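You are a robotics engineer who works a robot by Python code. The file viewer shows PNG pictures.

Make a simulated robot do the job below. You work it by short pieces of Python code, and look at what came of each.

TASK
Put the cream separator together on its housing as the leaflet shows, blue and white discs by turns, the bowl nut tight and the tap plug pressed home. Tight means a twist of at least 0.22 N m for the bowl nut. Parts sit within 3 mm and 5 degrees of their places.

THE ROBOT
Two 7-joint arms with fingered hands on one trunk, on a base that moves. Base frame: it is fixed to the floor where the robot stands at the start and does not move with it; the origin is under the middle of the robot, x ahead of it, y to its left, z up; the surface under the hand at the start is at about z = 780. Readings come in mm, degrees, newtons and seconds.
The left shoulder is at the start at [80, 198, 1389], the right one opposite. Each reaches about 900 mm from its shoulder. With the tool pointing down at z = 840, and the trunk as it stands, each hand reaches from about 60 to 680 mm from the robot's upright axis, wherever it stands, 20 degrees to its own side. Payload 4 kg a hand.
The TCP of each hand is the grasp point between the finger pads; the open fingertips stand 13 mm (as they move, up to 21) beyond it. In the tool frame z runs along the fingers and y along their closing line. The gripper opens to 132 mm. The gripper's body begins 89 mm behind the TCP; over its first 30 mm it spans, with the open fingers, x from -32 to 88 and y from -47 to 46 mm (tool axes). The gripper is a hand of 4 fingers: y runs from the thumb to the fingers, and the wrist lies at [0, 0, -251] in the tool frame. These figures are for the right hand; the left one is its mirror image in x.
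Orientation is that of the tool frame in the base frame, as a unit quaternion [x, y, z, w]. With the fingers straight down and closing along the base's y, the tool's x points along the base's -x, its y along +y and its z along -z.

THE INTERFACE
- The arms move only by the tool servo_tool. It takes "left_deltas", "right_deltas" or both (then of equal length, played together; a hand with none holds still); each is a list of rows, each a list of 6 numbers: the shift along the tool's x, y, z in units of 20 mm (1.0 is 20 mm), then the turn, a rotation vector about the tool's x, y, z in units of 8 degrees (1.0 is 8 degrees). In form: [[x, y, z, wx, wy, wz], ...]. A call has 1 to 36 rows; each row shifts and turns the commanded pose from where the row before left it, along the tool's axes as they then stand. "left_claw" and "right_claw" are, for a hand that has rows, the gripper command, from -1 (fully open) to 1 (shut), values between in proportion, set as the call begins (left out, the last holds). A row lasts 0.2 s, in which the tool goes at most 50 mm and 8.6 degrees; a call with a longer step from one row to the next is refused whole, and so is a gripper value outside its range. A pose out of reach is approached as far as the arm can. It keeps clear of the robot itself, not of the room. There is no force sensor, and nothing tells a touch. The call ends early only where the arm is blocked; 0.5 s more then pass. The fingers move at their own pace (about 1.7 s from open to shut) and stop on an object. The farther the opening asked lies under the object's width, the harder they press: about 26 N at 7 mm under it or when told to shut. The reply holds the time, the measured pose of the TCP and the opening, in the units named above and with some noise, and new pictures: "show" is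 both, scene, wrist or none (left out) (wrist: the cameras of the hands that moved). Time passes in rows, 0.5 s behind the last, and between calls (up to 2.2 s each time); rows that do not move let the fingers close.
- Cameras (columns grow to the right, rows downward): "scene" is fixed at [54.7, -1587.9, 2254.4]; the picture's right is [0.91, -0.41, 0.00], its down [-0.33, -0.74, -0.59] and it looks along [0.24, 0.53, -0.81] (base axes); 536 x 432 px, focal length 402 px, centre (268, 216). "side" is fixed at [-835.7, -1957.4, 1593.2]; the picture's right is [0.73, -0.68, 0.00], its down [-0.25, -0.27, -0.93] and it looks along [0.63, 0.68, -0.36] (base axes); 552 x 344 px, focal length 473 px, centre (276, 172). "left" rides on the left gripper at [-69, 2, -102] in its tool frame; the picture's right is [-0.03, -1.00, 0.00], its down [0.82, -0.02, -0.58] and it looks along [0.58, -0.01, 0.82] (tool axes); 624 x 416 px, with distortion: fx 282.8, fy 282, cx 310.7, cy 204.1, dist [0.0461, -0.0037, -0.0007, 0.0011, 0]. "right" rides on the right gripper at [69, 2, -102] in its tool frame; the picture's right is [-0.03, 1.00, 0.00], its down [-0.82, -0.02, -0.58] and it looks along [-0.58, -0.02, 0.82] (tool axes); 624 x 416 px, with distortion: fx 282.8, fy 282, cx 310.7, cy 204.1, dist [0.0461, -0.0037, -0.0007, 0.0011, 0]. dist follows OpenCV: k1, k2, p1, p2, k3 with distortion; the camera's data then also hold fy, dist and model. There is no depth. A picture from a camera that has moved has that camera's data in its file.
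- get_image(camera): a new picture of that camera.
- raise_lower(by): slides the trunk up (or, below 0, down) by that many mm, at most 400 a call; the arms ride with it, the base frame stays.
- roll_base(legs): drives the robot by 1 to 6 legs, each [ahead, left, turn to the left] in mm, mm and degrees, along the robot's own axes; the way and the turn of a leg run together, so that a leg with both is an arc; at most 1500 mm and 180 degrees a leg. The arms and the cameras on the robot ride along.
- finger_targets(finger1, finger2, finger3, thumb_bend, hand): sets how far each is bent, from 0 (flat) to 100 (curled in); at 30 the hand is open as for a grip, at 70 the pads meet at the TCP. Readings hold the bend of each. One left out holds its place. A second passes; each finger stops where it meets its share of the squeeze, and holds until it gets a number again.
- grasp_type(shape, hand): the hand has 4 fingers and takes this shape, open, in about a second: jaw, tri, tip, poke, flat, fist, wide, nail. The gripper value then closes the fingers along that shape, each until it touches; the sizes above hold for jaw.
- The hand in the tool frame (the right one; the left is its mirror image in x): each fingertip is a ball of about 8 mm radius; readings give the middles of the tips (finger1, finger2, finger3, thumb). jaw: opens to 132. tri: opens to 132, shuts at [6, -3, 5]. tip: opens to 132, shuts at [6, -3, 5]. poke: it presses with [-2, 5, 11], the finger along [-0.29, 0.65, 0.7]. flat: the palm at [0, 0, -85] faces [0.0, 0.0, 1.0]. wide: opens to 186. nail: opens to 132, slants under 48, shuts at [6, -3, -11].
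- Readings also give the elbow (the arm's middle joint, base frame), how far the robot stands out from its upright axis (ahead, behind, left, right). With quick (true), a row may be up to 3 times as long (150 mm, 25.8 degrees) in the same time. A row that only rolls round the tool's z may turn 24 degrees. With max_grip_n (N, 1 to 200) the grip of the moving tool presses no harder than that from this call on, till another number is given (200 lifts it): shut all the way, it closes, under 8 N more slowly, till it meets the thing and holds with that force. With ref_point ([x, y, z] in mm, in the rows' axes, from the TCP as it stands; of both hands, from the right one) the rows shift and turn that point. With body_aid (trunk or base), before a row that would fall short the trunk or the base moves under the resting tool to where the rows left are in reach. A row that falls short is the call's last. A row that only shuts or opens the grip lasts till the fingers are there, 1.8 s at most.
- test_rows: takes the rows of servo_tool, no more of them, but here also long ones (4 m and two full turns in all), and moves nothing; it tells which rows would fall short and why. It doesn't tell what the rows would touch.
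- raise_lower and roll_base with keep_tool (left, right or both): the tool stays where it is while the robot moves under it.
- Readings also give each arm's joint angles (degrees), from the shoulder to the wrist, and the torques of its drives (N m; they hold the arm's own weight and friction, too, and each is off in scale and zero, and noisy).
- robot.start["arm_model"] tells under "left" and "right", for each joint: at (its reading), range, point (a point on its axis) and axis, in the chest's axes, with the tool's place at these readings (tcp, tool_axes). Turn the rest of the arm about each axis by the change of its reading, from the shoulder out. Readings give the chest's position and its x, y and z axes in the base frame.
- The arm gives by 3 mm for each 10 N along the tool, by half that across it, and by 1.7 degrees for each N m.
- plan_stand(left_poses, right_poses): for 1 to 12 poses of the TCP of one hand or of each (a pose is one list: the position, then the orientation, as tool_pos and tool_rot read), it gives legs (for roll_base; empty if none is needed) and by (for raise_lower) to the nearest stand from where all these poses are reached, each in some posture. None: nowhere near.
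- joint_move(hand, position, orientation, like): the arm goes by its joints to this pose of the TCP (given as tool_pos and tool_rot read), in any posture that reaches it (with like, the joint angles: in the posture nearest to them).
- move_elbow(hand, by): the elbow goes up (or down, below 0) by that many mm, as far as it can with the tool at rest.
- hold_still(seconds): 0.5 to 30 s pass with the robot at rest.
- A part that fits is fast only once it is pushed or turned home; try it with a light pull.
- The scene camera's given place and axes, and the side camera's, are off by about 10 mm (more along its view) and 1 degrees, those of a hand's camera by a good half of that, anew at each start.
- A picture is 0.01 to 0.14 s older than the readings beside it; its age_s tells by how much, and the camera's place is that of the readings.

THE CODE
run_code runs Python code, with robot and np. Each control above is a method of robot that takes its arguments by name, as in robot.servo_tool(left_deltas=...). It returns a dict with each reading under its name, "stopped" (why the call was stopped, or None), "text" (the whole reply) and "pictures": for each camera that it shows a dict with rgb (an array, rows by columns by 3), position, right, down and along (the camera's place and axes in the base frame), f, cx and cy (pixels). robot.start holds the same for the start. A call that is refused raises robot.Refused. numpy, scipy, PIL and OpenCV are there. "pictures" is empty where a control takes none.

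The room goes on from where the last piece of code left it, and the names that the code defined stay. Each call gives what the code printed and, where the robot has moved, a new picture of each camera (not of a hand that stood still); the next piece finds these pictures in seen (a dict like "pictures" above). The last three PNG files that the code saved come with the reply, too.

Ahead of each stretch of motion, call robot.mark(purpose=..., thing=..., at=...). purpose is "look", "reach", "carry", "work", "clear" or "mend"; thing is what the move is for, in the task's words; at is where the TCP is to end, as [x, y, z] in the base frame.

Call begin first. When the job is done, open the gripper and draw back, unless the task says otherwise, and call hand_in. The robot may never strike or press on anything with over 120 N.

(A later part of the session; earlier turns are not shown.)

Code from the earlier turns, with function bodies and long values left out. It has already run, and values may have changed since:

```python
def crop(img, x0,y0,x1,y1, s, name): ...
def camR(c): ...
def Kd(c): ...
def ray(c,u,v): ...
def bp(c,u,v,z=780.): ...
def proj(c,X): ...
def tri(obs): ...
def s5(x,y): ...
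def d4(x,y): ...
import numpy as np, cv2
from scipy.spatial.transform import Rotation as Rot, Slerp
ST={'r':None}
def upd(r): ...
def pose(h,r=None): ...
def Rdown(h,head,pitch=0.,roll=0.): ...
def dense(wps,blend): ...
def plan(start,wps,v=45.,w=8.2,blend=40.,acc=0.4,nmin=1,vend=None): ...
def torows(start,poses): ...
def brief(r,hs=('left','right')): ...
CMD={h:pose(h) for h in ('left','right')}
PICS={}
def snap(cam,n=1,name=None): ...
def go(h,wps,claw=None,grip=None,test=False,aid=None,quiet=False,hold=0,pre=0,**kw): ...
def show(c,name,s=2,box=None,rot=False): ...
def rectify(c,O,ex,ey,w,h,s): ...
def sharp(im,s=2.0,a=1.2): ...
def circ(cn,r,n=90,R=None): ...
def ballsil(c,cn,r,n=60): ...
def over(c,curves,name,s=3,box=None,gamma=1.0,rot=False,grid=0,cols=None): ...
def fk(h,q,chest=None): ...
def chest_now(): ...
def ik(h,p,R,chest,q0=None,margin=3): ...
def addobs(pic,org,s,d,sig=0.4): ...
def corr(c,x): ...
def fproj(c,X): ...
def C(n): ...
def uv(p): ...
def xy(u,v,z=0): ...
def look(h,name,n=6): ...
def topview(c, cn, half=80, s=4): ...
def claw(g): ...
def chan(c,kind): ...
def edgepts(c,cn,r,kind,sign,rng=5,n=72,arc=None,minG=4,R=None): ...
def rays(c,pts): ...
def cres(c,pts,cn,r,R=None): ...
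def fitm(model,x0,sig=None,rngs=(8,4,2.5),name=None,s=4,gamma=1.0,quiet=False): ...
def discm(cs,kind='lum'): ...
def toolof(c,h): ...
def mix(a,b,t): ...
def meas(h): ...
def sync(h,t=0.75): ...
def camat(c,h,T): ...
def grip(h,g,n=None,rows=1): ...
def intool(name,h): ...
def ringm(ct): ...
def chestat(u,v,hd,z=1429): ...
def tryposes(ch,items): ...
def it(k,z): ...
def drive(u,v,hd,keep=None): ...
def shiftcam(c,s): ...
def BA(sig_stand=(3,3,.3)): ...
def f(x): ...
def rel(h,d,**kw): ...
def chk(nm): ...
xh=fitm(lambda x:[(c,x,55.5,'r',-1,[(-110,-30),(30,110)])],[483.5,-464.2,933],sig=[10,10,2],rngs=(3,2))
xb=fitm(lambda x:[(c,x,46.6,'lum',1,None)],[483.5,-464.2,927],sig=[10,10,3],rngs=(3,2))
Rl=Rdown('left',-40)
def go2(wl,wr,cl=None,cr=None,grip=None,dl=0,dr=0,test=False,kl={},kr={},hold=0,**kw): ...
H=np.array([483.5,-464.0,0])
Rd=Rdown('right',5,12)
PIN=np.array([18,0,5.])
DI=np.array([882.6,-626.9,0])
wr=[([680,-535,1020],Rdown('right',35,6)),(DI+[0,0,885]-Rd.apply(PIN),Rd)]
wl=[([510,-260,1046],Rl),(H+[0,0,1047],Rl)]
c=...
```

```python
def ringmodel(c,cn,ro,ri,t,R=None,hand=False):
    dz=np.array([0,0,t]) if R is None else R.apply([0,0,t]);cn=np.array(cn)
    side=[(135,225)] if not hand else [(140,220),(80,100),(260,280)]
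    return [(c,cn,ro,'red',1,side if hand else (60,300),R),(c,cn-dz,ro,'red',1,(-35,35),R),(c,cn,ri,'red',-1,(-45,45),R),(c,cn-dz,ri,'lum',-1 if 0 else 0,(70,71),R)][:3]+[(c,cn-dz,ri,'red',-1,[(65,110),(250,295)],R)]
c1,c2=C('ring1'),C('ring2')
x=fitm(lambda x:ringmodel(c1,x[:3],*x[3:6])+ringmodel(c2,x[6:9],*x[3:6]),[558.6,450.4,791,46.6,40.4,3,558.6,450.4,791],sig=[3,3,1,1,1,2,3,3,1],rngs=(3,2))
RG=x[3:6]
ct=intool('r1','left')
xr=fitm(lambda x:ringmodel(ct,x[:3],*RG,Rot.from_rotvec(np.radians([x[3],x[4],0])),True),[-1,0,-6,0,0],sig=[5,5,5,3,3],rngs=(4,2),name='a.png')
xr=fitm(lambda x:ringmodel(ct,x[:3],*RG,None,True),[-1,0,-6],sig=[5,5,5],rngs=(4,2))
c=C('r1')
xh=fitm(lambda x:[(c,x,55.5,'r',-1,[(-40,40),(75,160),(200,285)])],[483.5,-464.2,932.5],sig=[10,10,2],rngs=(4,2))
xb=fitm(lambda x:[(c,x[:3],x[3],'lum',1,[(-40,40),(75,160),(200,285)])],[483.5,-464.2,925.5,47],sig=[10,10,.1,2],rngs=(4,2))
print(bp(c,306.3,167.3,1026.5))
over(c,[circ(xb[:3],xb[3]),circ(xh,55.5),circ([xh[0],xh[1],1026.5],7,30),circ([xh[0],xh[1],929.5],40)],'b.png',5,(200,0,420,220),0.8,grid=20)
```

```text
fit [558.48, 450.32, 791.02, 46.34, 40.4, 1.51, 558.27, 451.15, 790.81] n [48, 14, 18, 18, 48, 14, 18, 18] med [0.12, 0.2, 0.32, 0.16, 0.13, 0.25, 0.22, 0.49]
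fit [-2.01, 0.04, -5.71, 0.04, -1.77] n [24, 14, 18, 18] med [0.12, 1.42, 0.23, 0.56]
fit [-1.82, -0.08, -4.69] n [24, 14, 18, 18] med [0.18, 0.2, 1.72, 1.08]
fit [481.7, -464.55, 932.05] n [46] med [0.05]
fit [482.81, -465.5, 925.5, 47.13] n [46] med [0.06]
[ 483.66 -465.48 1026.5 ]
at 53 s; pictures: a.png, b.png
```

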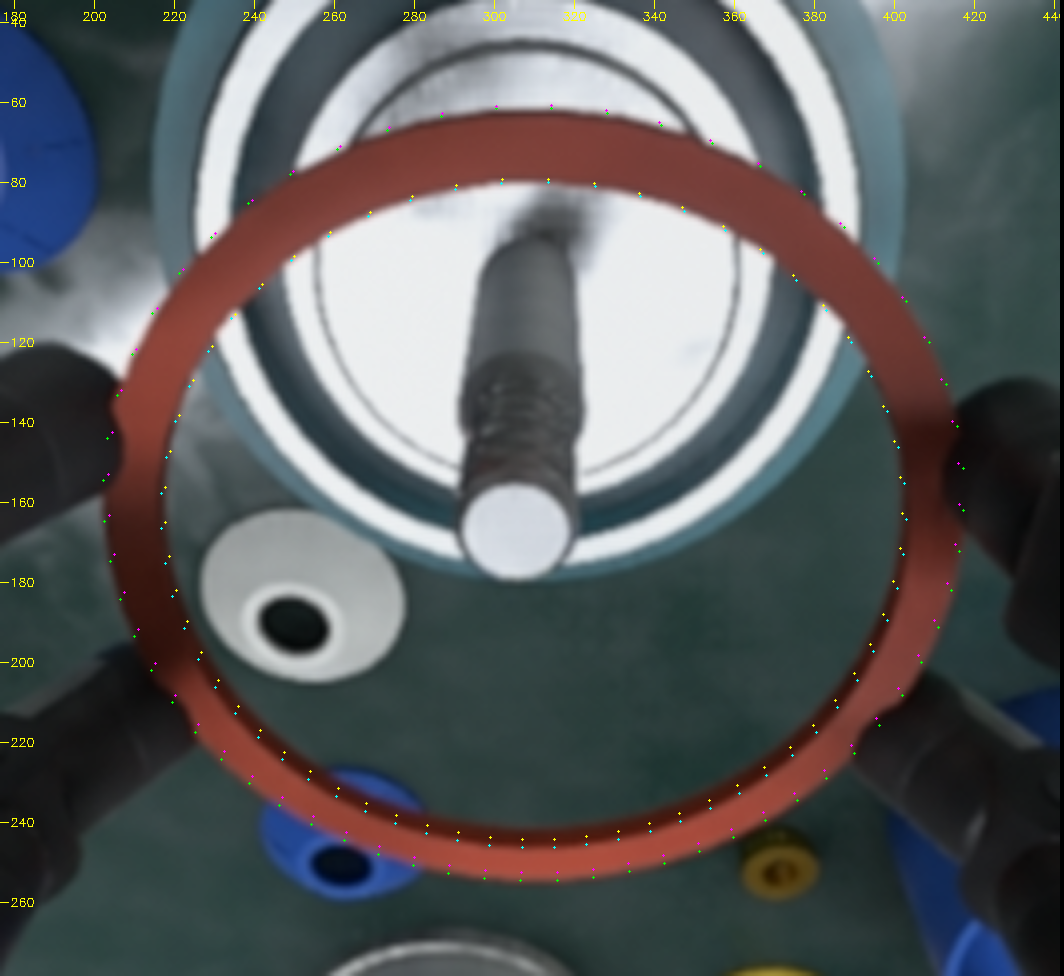

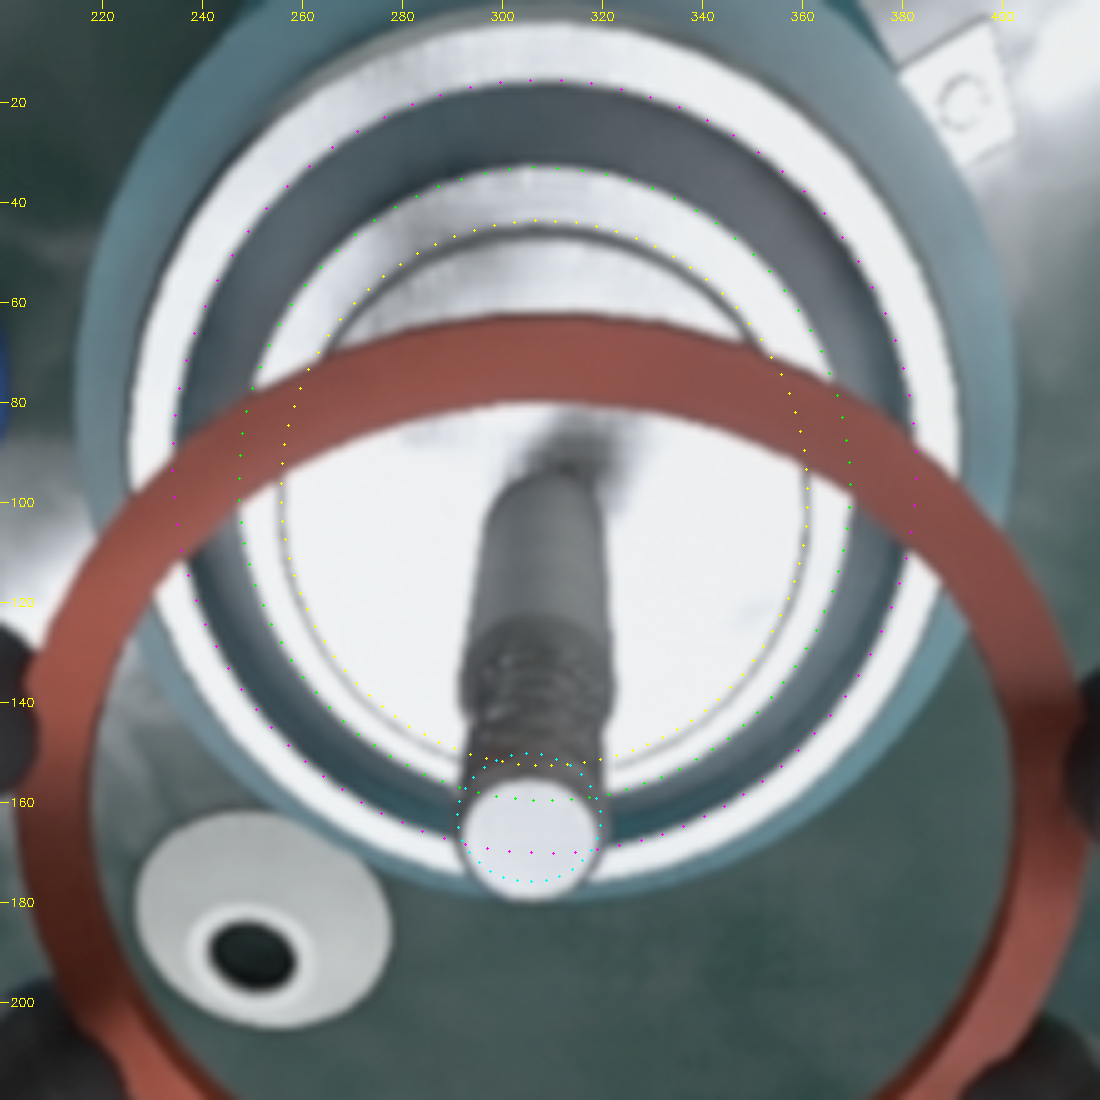

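```python
T=toolof(PICS['r1'],'left');print(T[0]-CMD['left'][0])
ringw=T[0]+T[1].apply([-2.0,0,0]);d=np.array([481.8,-464.6])-ringw[:2];print(d)
sync('left',.3)
p=CMD['left'][0]
go('left',[([p[0]+d[0],p[1]+d[1],956],Rl)],v=30,hold=2)
c=look('left','r2');ct=intool('r2','left')
xh=fitm(lambda x:[(c,x,55.5,'r',-1,[(-45,45),(150,210)])],[481.8,-464.6,932.2],sig=[10,10,1],rngs=(4,2))
T=toolof(PICS['r2'],'left');ringw=T[0]+T[1].apply([-2.0,0,5.7]);print(ringw,xh-ringw)
over(c,[circ(xh,55.5),circ([xh[0],xh[1],934],40),circ(ringw,40.4)],'a.png',4.5,(170,20,450,290),0.8,grid=20)
```

```text
[0.57 0.46 1.11]
[-0.73 -2.33]
rows 8 err [-1.97  0.94  0.6 ] [-0.19 -0.18  0.23]
t 55.2 stopped None base [211.5, -578.9, 18.5]
 left pos [ 480.8 -465.4  956.6] z-axis [0.003, -0.003, -1.0] gap 79.2 bend [45.0, 47.0, 46.0, 46.0] J [-39.2, -39.1, 55.3, 91.8, 127.6, 137.9, 18.5]
   tq [-0.63, 1.39, 8.8, 6.74, 0.29, 0.1, -0.02]
fit [481.54, -464.62, 934.05] n [25] med [0.25]
[ 480.64 -463.55  951.67] [  0.9   -1.06 -17.61]
at 55 s; pictures: scene, left, side, a.png
```

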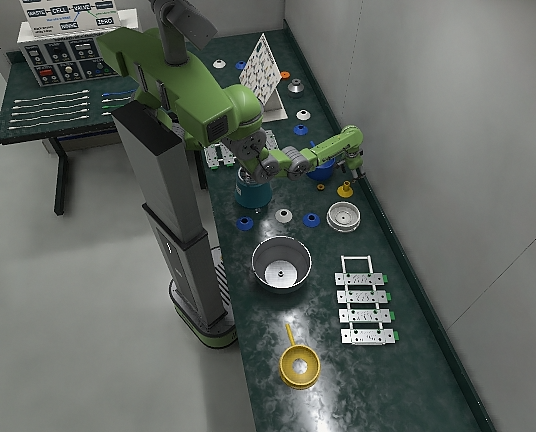

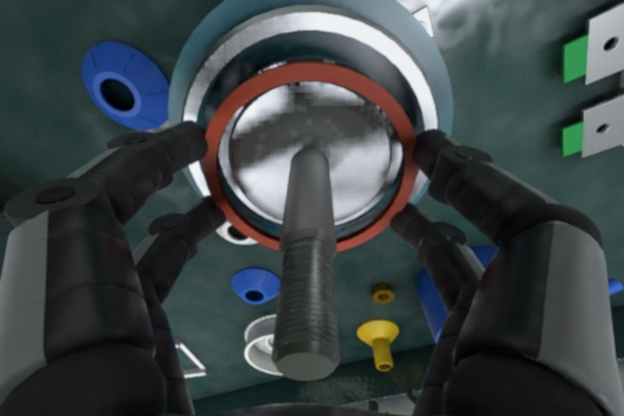

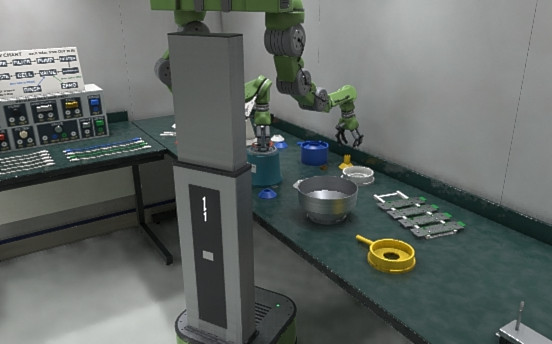

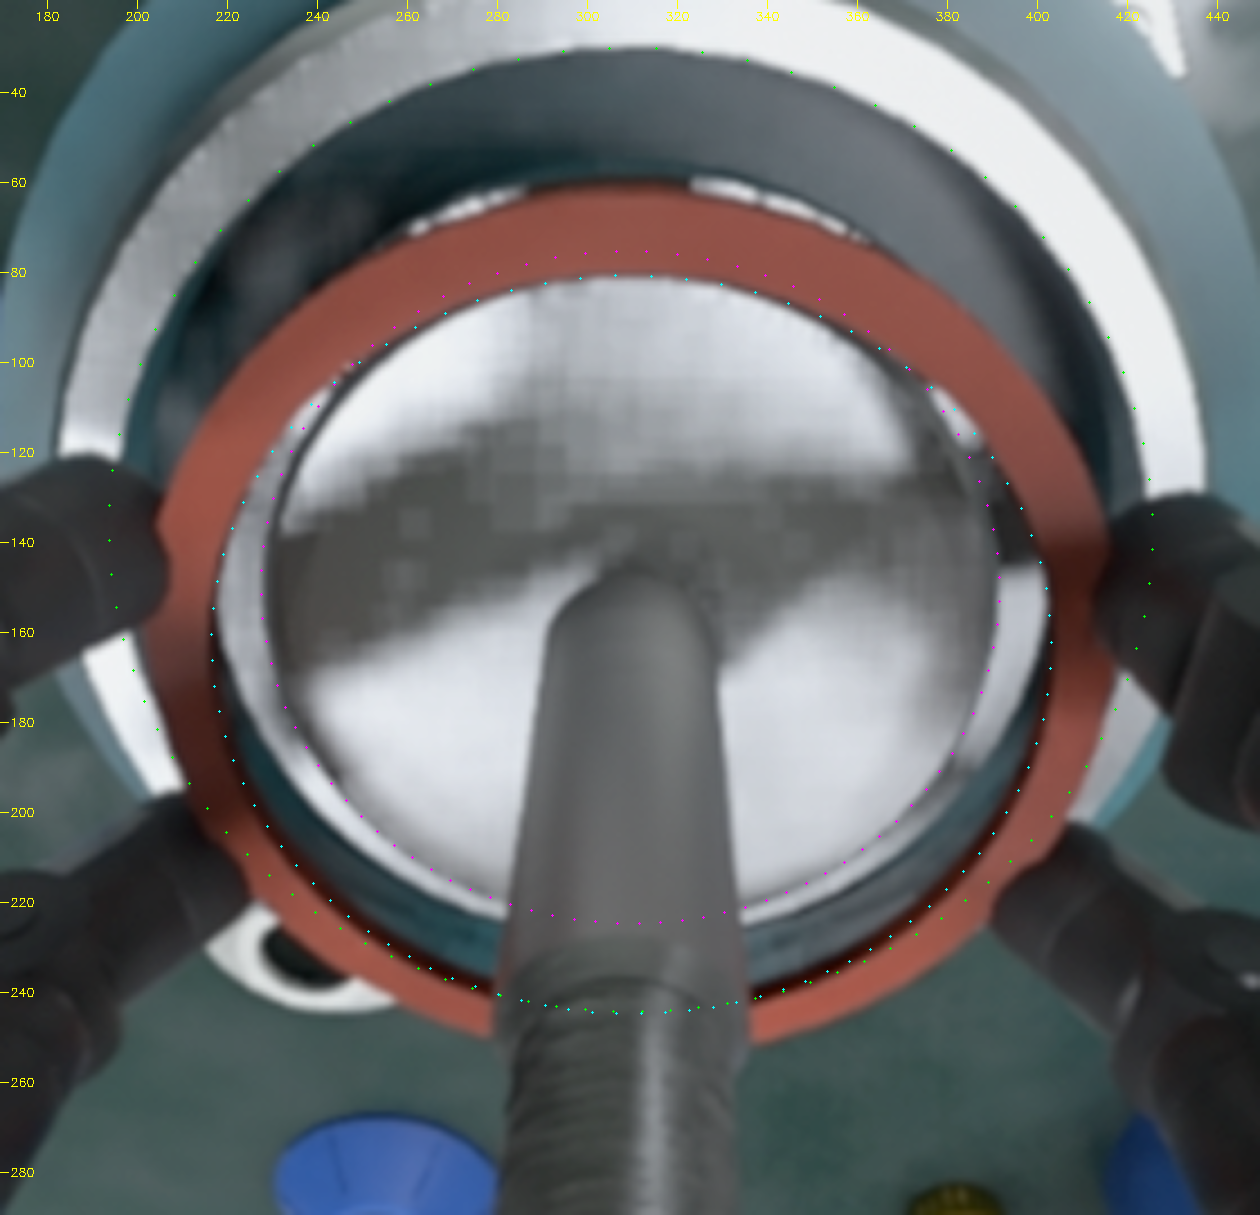

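```python
rel('left',[0.8,-0.95,-9],v=6,hold=2)
c=look('left','r3')
xh=fitm(lambda x:[(c,x,55.5,'r',-1,[(-50,50),(85,100),(260,275)])],[481.6,-464.6,933],sig=[10,10,3],rngs=(4,2))
T=toolof(PICS['r3'],'left');ringw=T[0]+T[1].apply([-2.0,0,5.7]);print(ringw,xh-ringw)
over(c,[circ(xh,55.5),circ([xh[0],xh[1],xh[2]-1],40),circ(ringw,40.4)],'a.png',4.5,(170,20,450,290),0.8,grid=20)
```

```text
rows 6 err [-0.17  0.39 -0.7 ] [-0.   -0.   -0.24]
t 56.5 stopped None base [211.5, -578.9, 18.5]
 left pos [ 483.4 -466.9  946.3] z-axis [0.0, 0.0, -1.0] gap 79.2 bend [45.0, 47.0, 46.0, 46.0] J [-39.4, -37.9, 53.3, 91.4, 129.1, 135.8, 19.7]
   tq [-0.71, 1.44, 8.63, 6.8, 0.25, 0.08, 0.01]
fit [480.83, -465.08, 932.45] n [23] med [0.11]
[ 481.19 -465.35  942.04] [-0.36  0.27 -9.59]
at 57 s; pictures: scene, left, side, a.png
```

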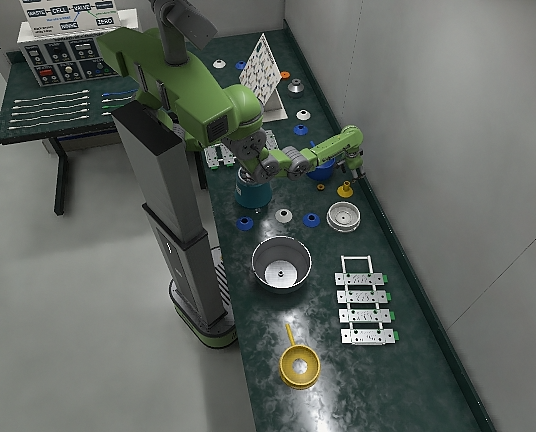

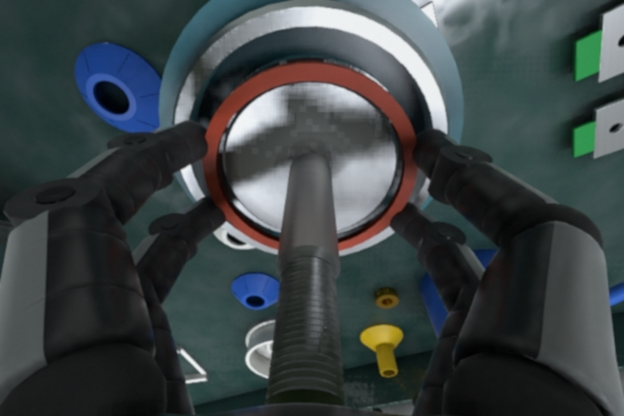

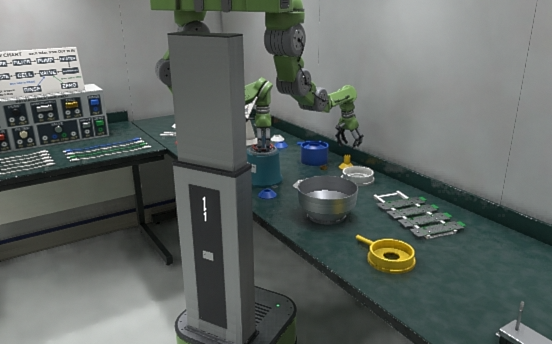

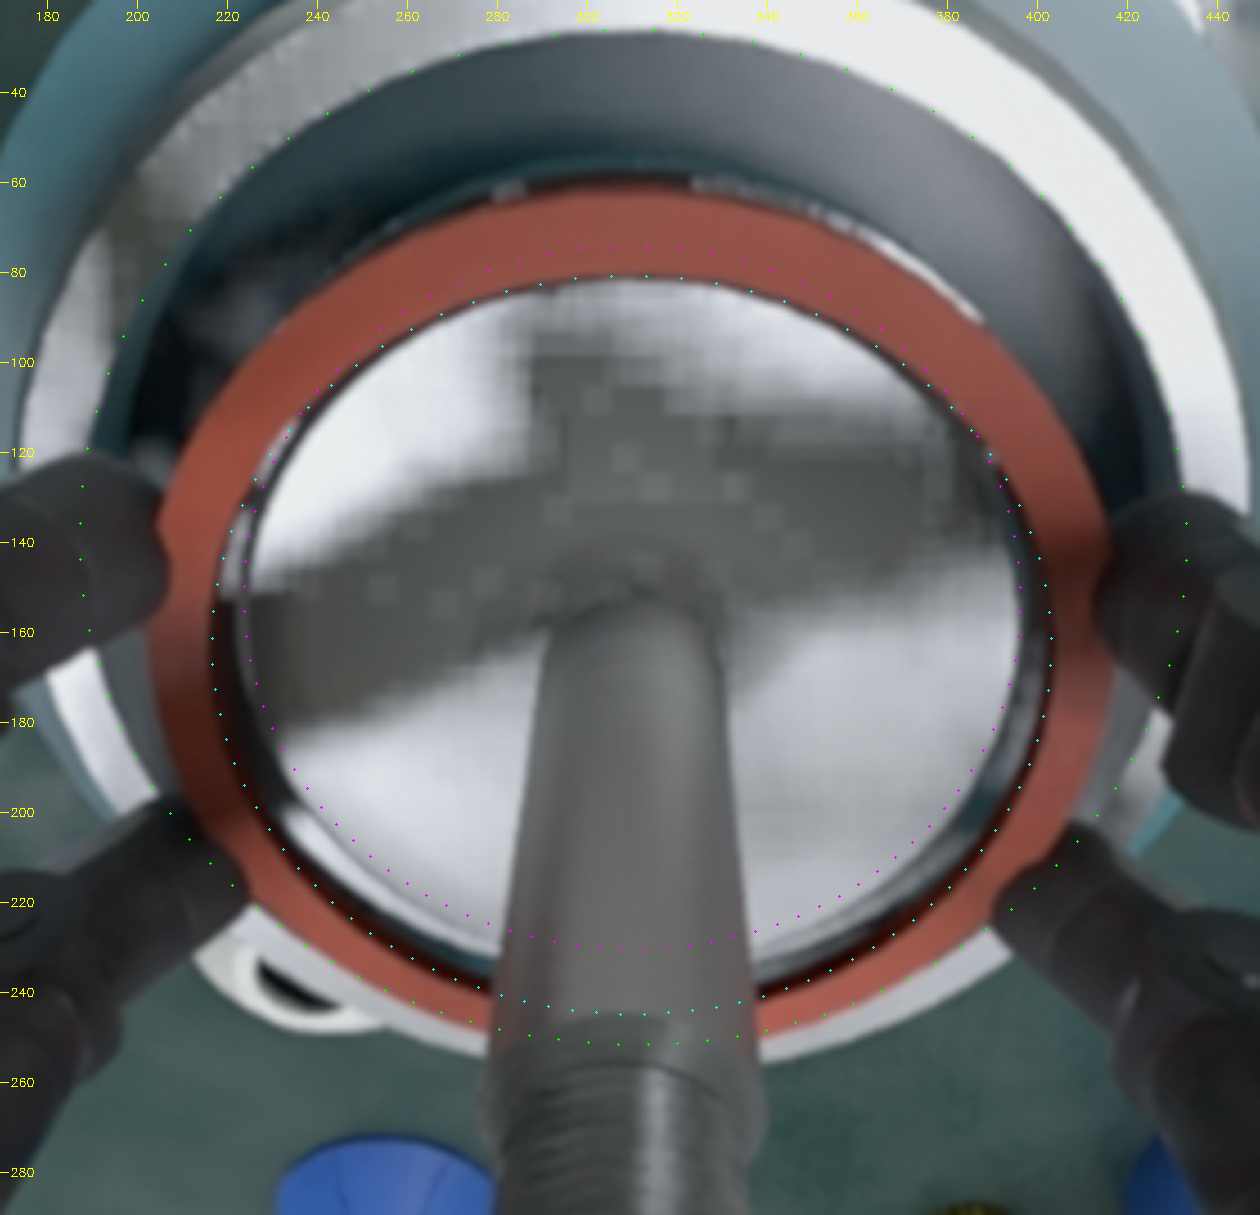

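```python
rel('left',[-0.15,0.1,-1.5],v=4,grip=2,hold=1,quiet=True)
robot.mark(purpose='clear',thing='rubber ring',at=[483,-466,1050])
grip('left',98)
c=look('left','r4')
xh=fitm(lambda x:[(c,x,55.5,'r',-1,[(-50,50),(85,100),(260,275)])],[481.,-465,932.5],sig=[10,10,3],rngs=(4,2))
xr=fitm(lambda x:ringmodel(c,x[:3],*RG,Rot.from_rotvec(np.radians([x[3],x[4],0])),True),[xh[0],xh[1],933,0,0],sig=[5,5,5,3,3],rngs=(8,4,2))
print(xr[:3]-xh)
over(c,[circ(xh,55.5),circ(xr[:3],46.3)],'a.png',4.5,(170,20,450,290),0.8,grid=20)
```

```text
t 59.5 stopped None base [211.3, -579.1, 18.4]
 left pos [ 482.6 -468.1  945. ] z-axis [-0.001, -0.002, -1.0] gap 103.5 bend [38.0, 38.0, 40.0, 39.0] J [-39.5, -37.8, 53.0, 91.5, 129.3, 135.4, 20.0]
   tq [-0.61, 1.6, 8.05, 5.7, 0.53, 0.43, -0.03]
   tips [[-19.0, 60.8, 4.9], [18.5, 61.2, 5.0], [17.5, -57.1, 5.5], [-18.6, -56.9, 5.0]]
fit [482.33, -463.97, 932.58] n [23] med [0.11]
fit [482.88, -461.36, 937.45, -4.96, 1.38] n [17, 14, 18, 18] med [0.38, 0.95, 0.2, 0.3]
[0.55 2.61 4.87]
at 59 s; pictures: scene, left, side, a.png
```

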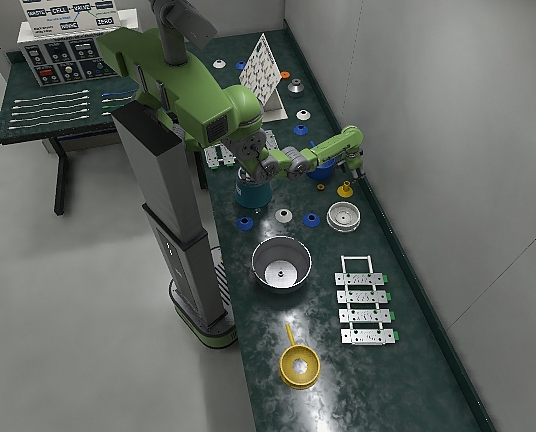

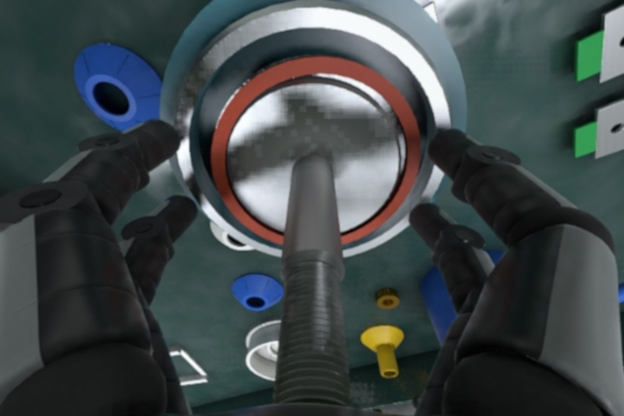

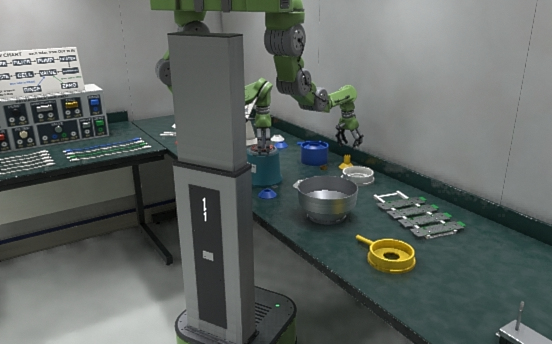

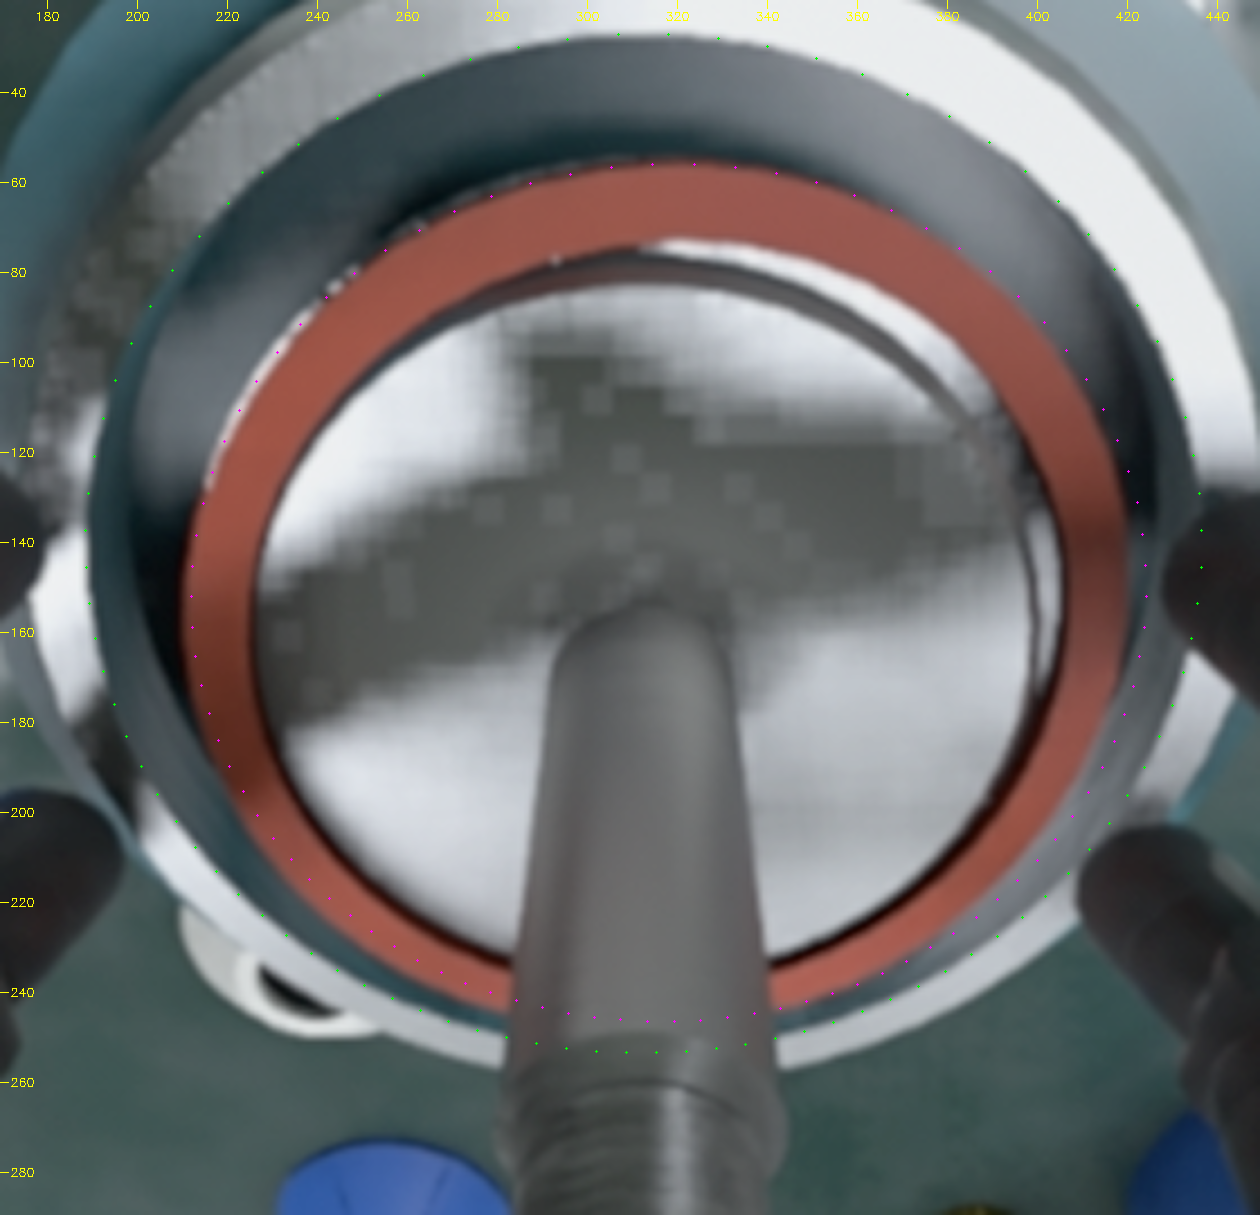

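```python
robot.mark(purpose='mend',thing='rubber ring',at=[483,-467,945])
r=upd(robot.finger_targets(hand='left',thumb_bend=46.5));brief(r,('left',));print(r['left_fingertips'])
c=look('left','r5')
def ringchk(c):
    xh=fitm(lambda x:[(c,x,55.5,'r',-1,[(-50,50),(85,100),(260,275)])],[481.5,-464.5,932.5],sig=[10,10,3],rngs=(4,2))
    xr=fitm(lambda x:ringmodel(c,x[:3],*RG,Rot.from_rotvec(np.radians([x[3],x[4],0])),True),[xh[0],xh[1],935,0,0],sig=[5,5,5,3,3],rngs=(8,4,2))
    print(xr[:3]-xh)
    over(c,[circ(xh,55.5),circ(xr[:3],46.3)],'a.png',4.5,(170,20,450,290),0.8,grid=20)
ringchk(c)
```

```text
t 60.4 stopped None base [211.5, -578.9, 18.5]
 left pos [ 483.7 -465.8  946.2] z-axis [0.002, -0.001, -1.0] gap 99.7 bend [39.0, 39.0, 41.0, 40.0] J [-39.5, -37.9, 53.1, 91.5, 129.2, 135.5, 20.0]
   tq [-1.46, 0.18, 6.98, 5.61, 0.71, 0.53, 0.07]
[[-18.2, 59.9, 5.1], [17.9, 57.9, 6.1], [17.6, -56.0, 5.3], [-19.5, -55.7, 6.0]]
fit [482.13, -464.35, 932.63] n [23] med [0.09]
fit [482.67, -461.65, 937.68, -5.13, 1.42] n [17, 14, 18, 18] med [0.41, 1.07, 0.23, 0.24]
[0.54 2.7  5.05]
at 60 s; pictures: scene, left, side, a.png
```

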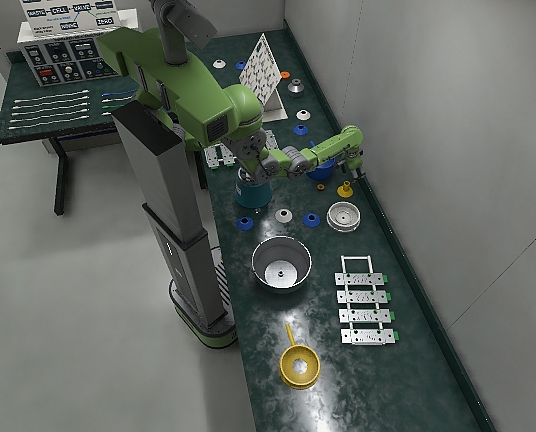

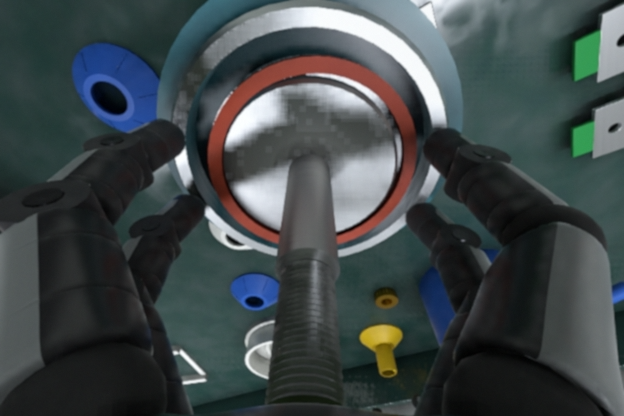

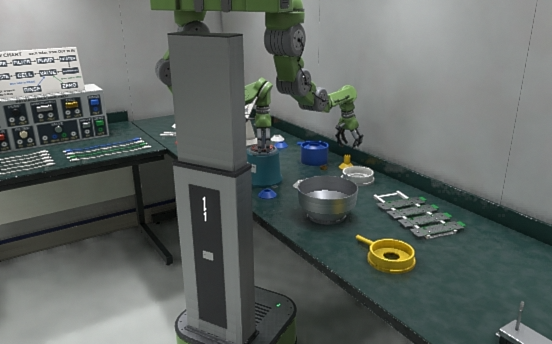

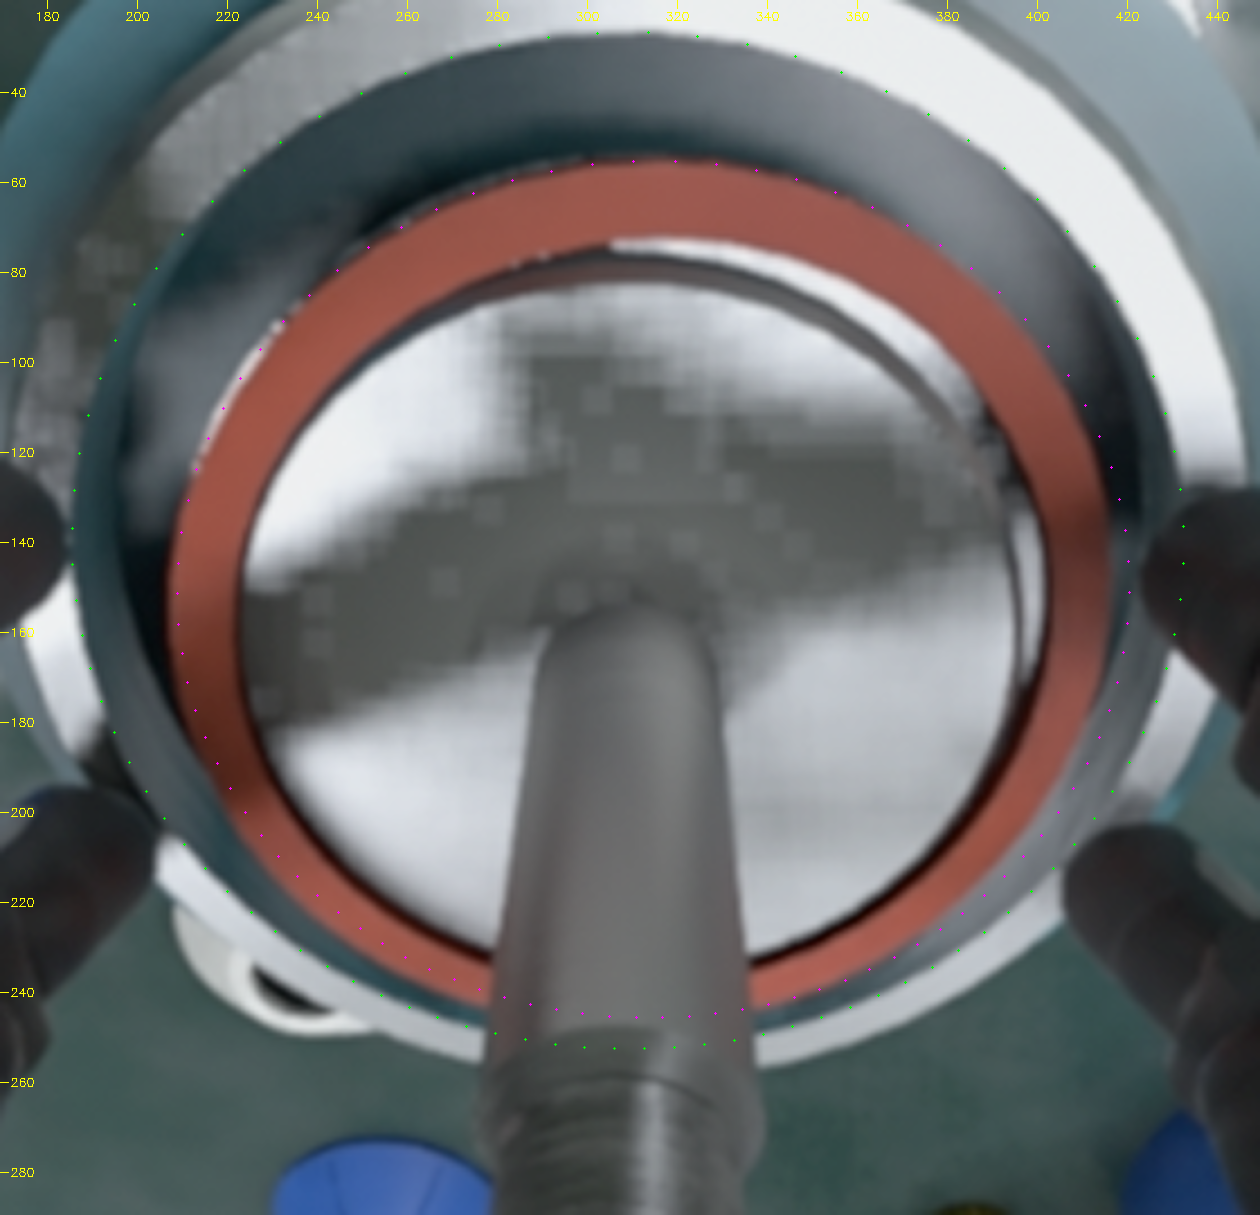

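```python
rel('left',[0,0,1.5],v=4,grip=5)
r=upd(robot.finger_targets(hand='left',thumb_bend=46.5));brief(r,('left',));print(r['left_fingertips'])
c=look('left','r6');ringchk(c)
```

```text
rows 2 err [0.28 1.69 0.4 ] [ 0.04  0.11 -0.35]
t 61.0 stopped None base [211.5, -578.9, 18.5]
 left pos [ 483.7 -465.5  947.4] z-axis [-0.002, 0.001, -1.0] gap 98.1 bend [39.0, 40.0, 41.0, 40.0] J [-39.6, -37.9, 53.3, 91.5, 129.0, 135.8, 19.8]
   tq [-1.01, 0.79, 8.21, 5.97, 0.32, 0.39, 0.07]
t 61.9 stopped None base [211.4, -578.9, 18.5]
 left pos [ 483.6 -465.6  947.5] z-axis [0.0, 0.0, -1.0] gap 95.5 bend [39.0, 40.0, 42.0, 41.0] J [-39.5, -37.9, 53.3, 91.5, 129.0, 135.8, 19.8]
   tq [-0.67, 1.7, 8.22, 5.93, 0.35, 0.22, 0.03]
[[-18.2, 59.9, 5.1], [17.9, 57.9, 6.1], [17.5, -55.0, 4.6], [-17.9, -51.0, 6.4]]
fit [481.95, -464.37, 931.89] n [23] med [0.09]
fit [482.45, -461.68, 936.95, -5.0, 1.42] n [15, 14, 18, 18] med [0.35, 1.11, 0.16, 0.21]
[0.5  2.69 5.06]
at 62 s; pictures: scene, left, side, a.png
```

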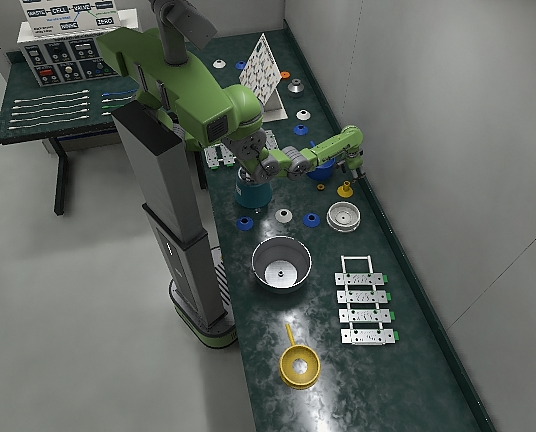

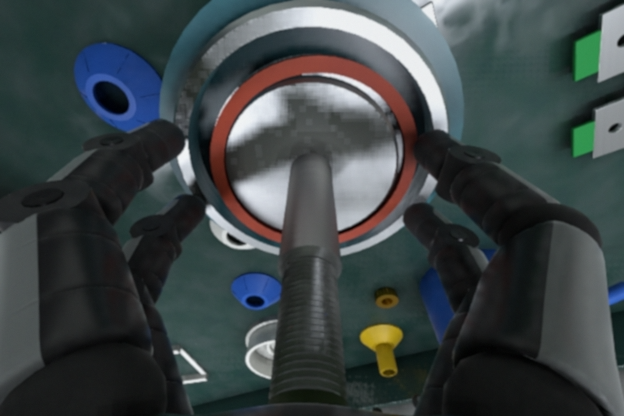

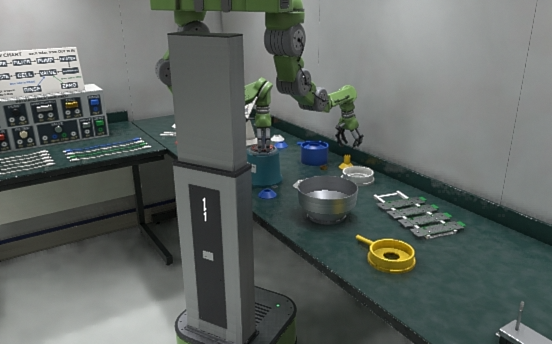

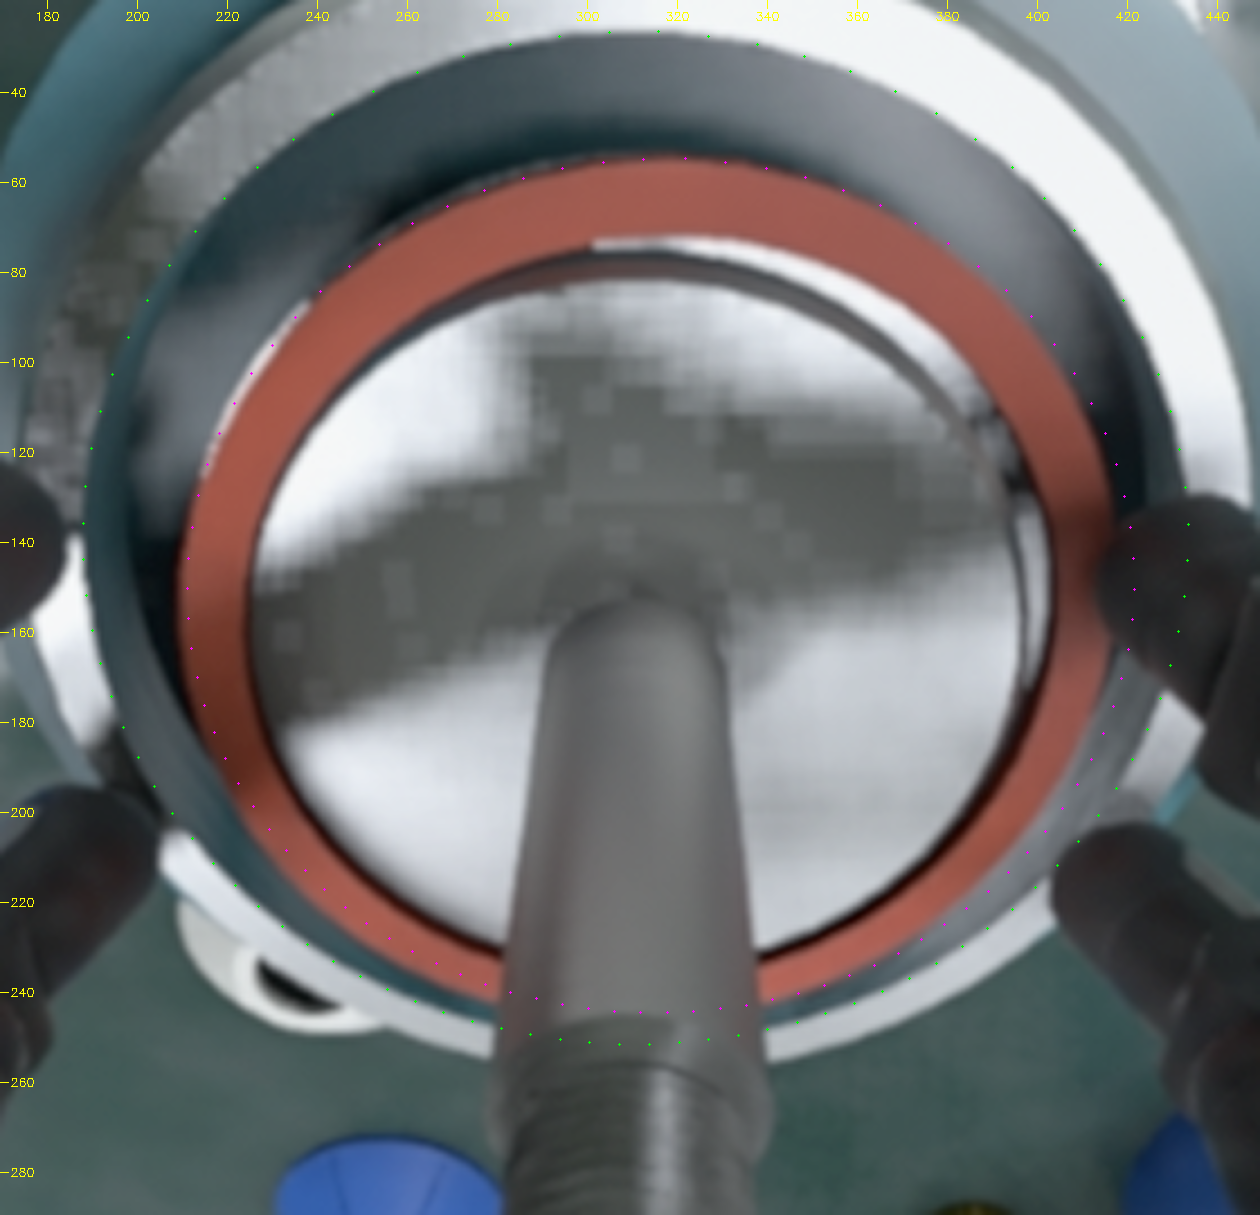

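```python
rel('left',[-0.9,-3.9,-0.5],v=1.5,hold=1)
print(ST['r']['left_fingertips'])
c=look('left','r7');ringchk(c)
```

```text
rows 6 err [-1.52  0.99  0.3 ] [-0.15 -0.07 -0.13]
t 63.3 stopped None base [211.5, -578.9, 18.5]
 left pos [ 481.  -470.1  946.8] z-axis [0.001, -0.003, -1.0] gap 96.1 bend [39.0, 40.0, 42.0, 41.0] J [-40.3, -37.9, 53.1, 91.7, 129.0, 135.8, 20.6]
   tq [-1.03, 1.52, 7.85, 6.13, 0.38, 0.29, 0.06]
[[-18.2, 59.9, 5.1], [17.9, 57.9, 6.1], [17.5, -55.0, 4.6], [-18.3, -51.9, 5.6]]
fit [482.03, -464.48, 933.04] n [22] med [0.1]
fit [481.7, -464.71, 935.32, 0.71, 1.16] n [15, 14, 18, 18] med [0.38, 1.02, 0.29, 0.25]
[-0.32 -0.23  2.28]
at 63 s; pictures: scene, left, side, a.png
```

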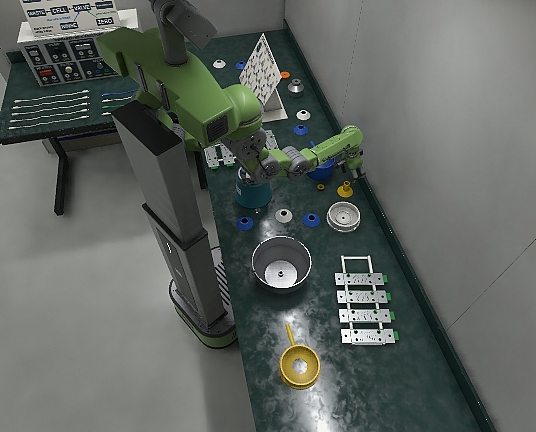

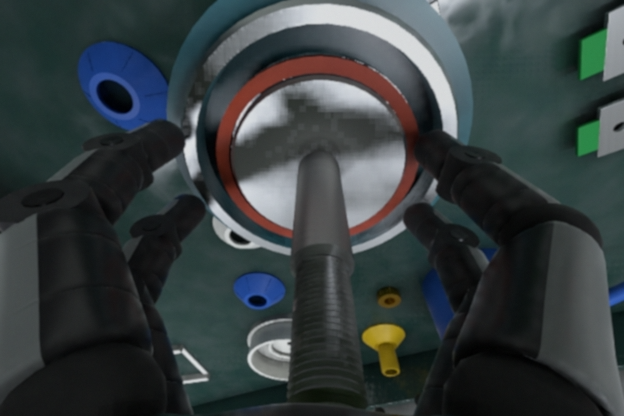

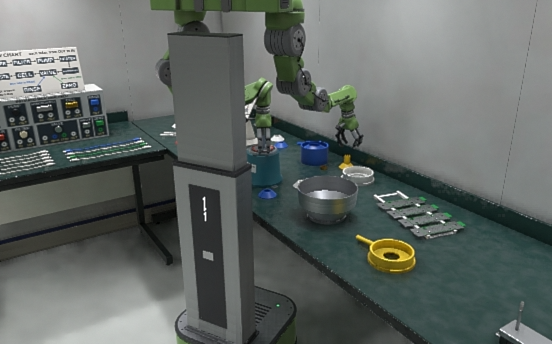

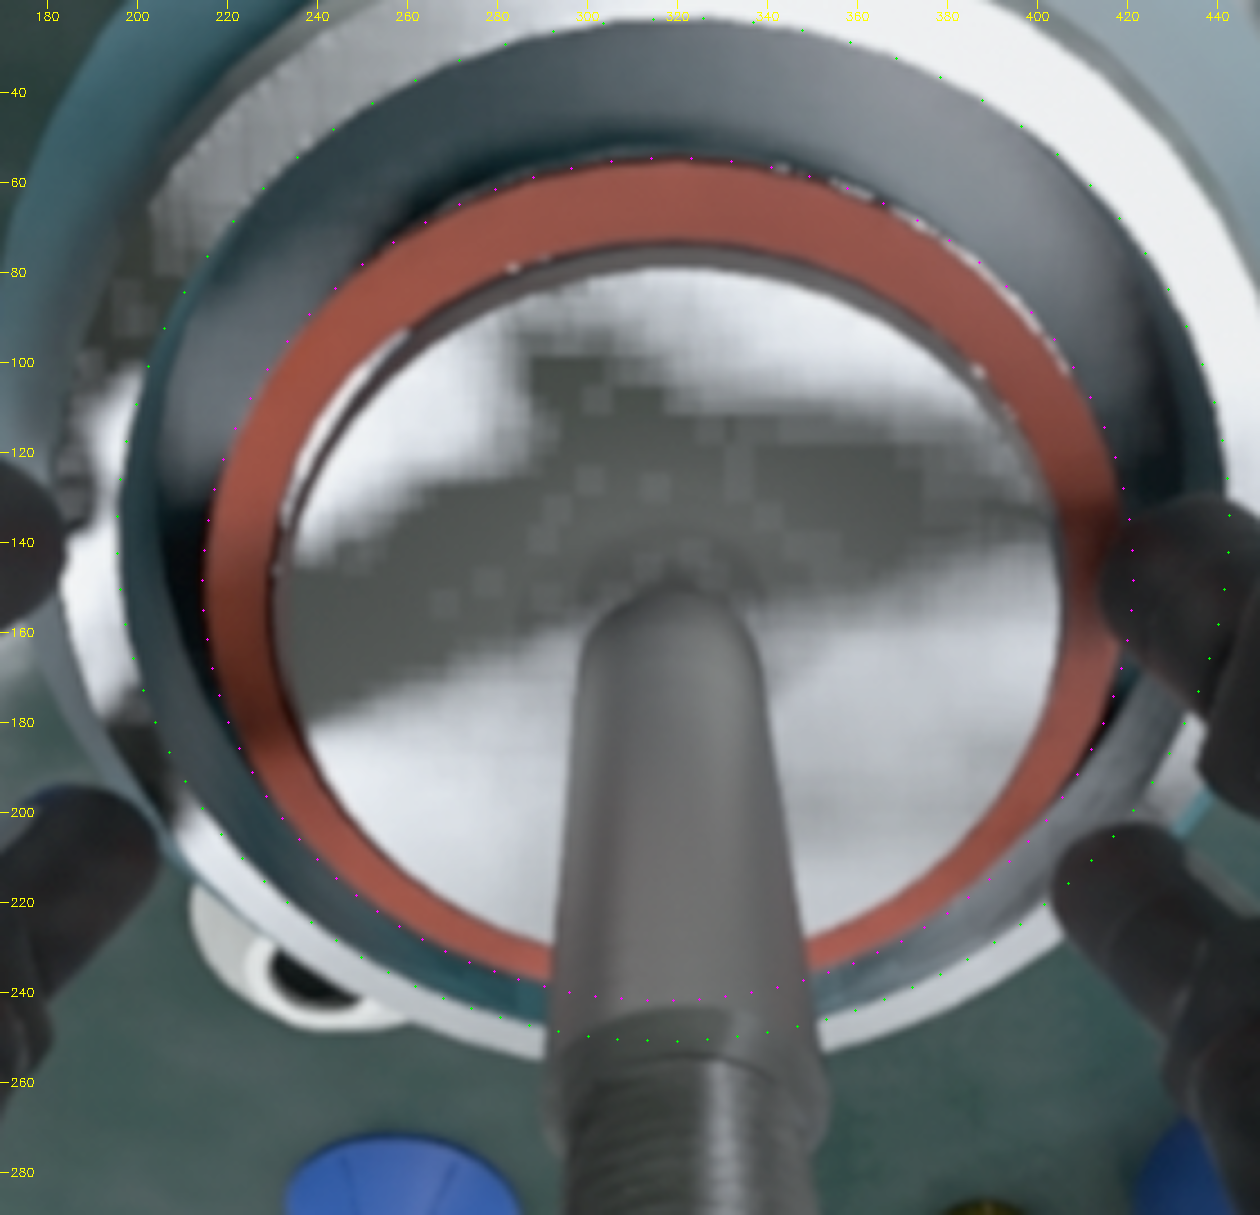

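```python
cd=C('d1');ca=C('A_r1');cl=C('r3')
def distm(x): 
    o=[]
    for c in (cd,ca):
        o+=[(c,[x[0],x[1],x[2]],x[3],'yel',1,(-125,125)),(c,[x[0],x[1],x[4]],x[5],'yel',1,(120,240)),(c,[x[0],x[1],x[4]],x[6],'r',-1,None)]
    return o
x=fitm(distm,[882.6,-626.9,780.5,36,837,12.5,9.5],sig=[5,5,1,3,3,2,2],rngs=(5,3,2),name='a.png',s=5)
x=fitm(lambda x:distm(x)[:3],x,sig=[5,5,.5,3,2,2,2],rngs=(3,2))
DD=x
```

```text
fit [879.82, -626.41, 782.37, 36.01, 841.04, 12.39, 9.61] n [31, 24, 71, 50, 24, 71] med [0.52, 0.09, 0.05, 0.11, 0.34, 0.58]
fit [880.68, -626.42, 782.41, 35.91, 839.26, 12.51, 9.76] n [32, 24, 71] med [0.19, 0.08, 0.07]
at 63 s; pictures: a.png
```

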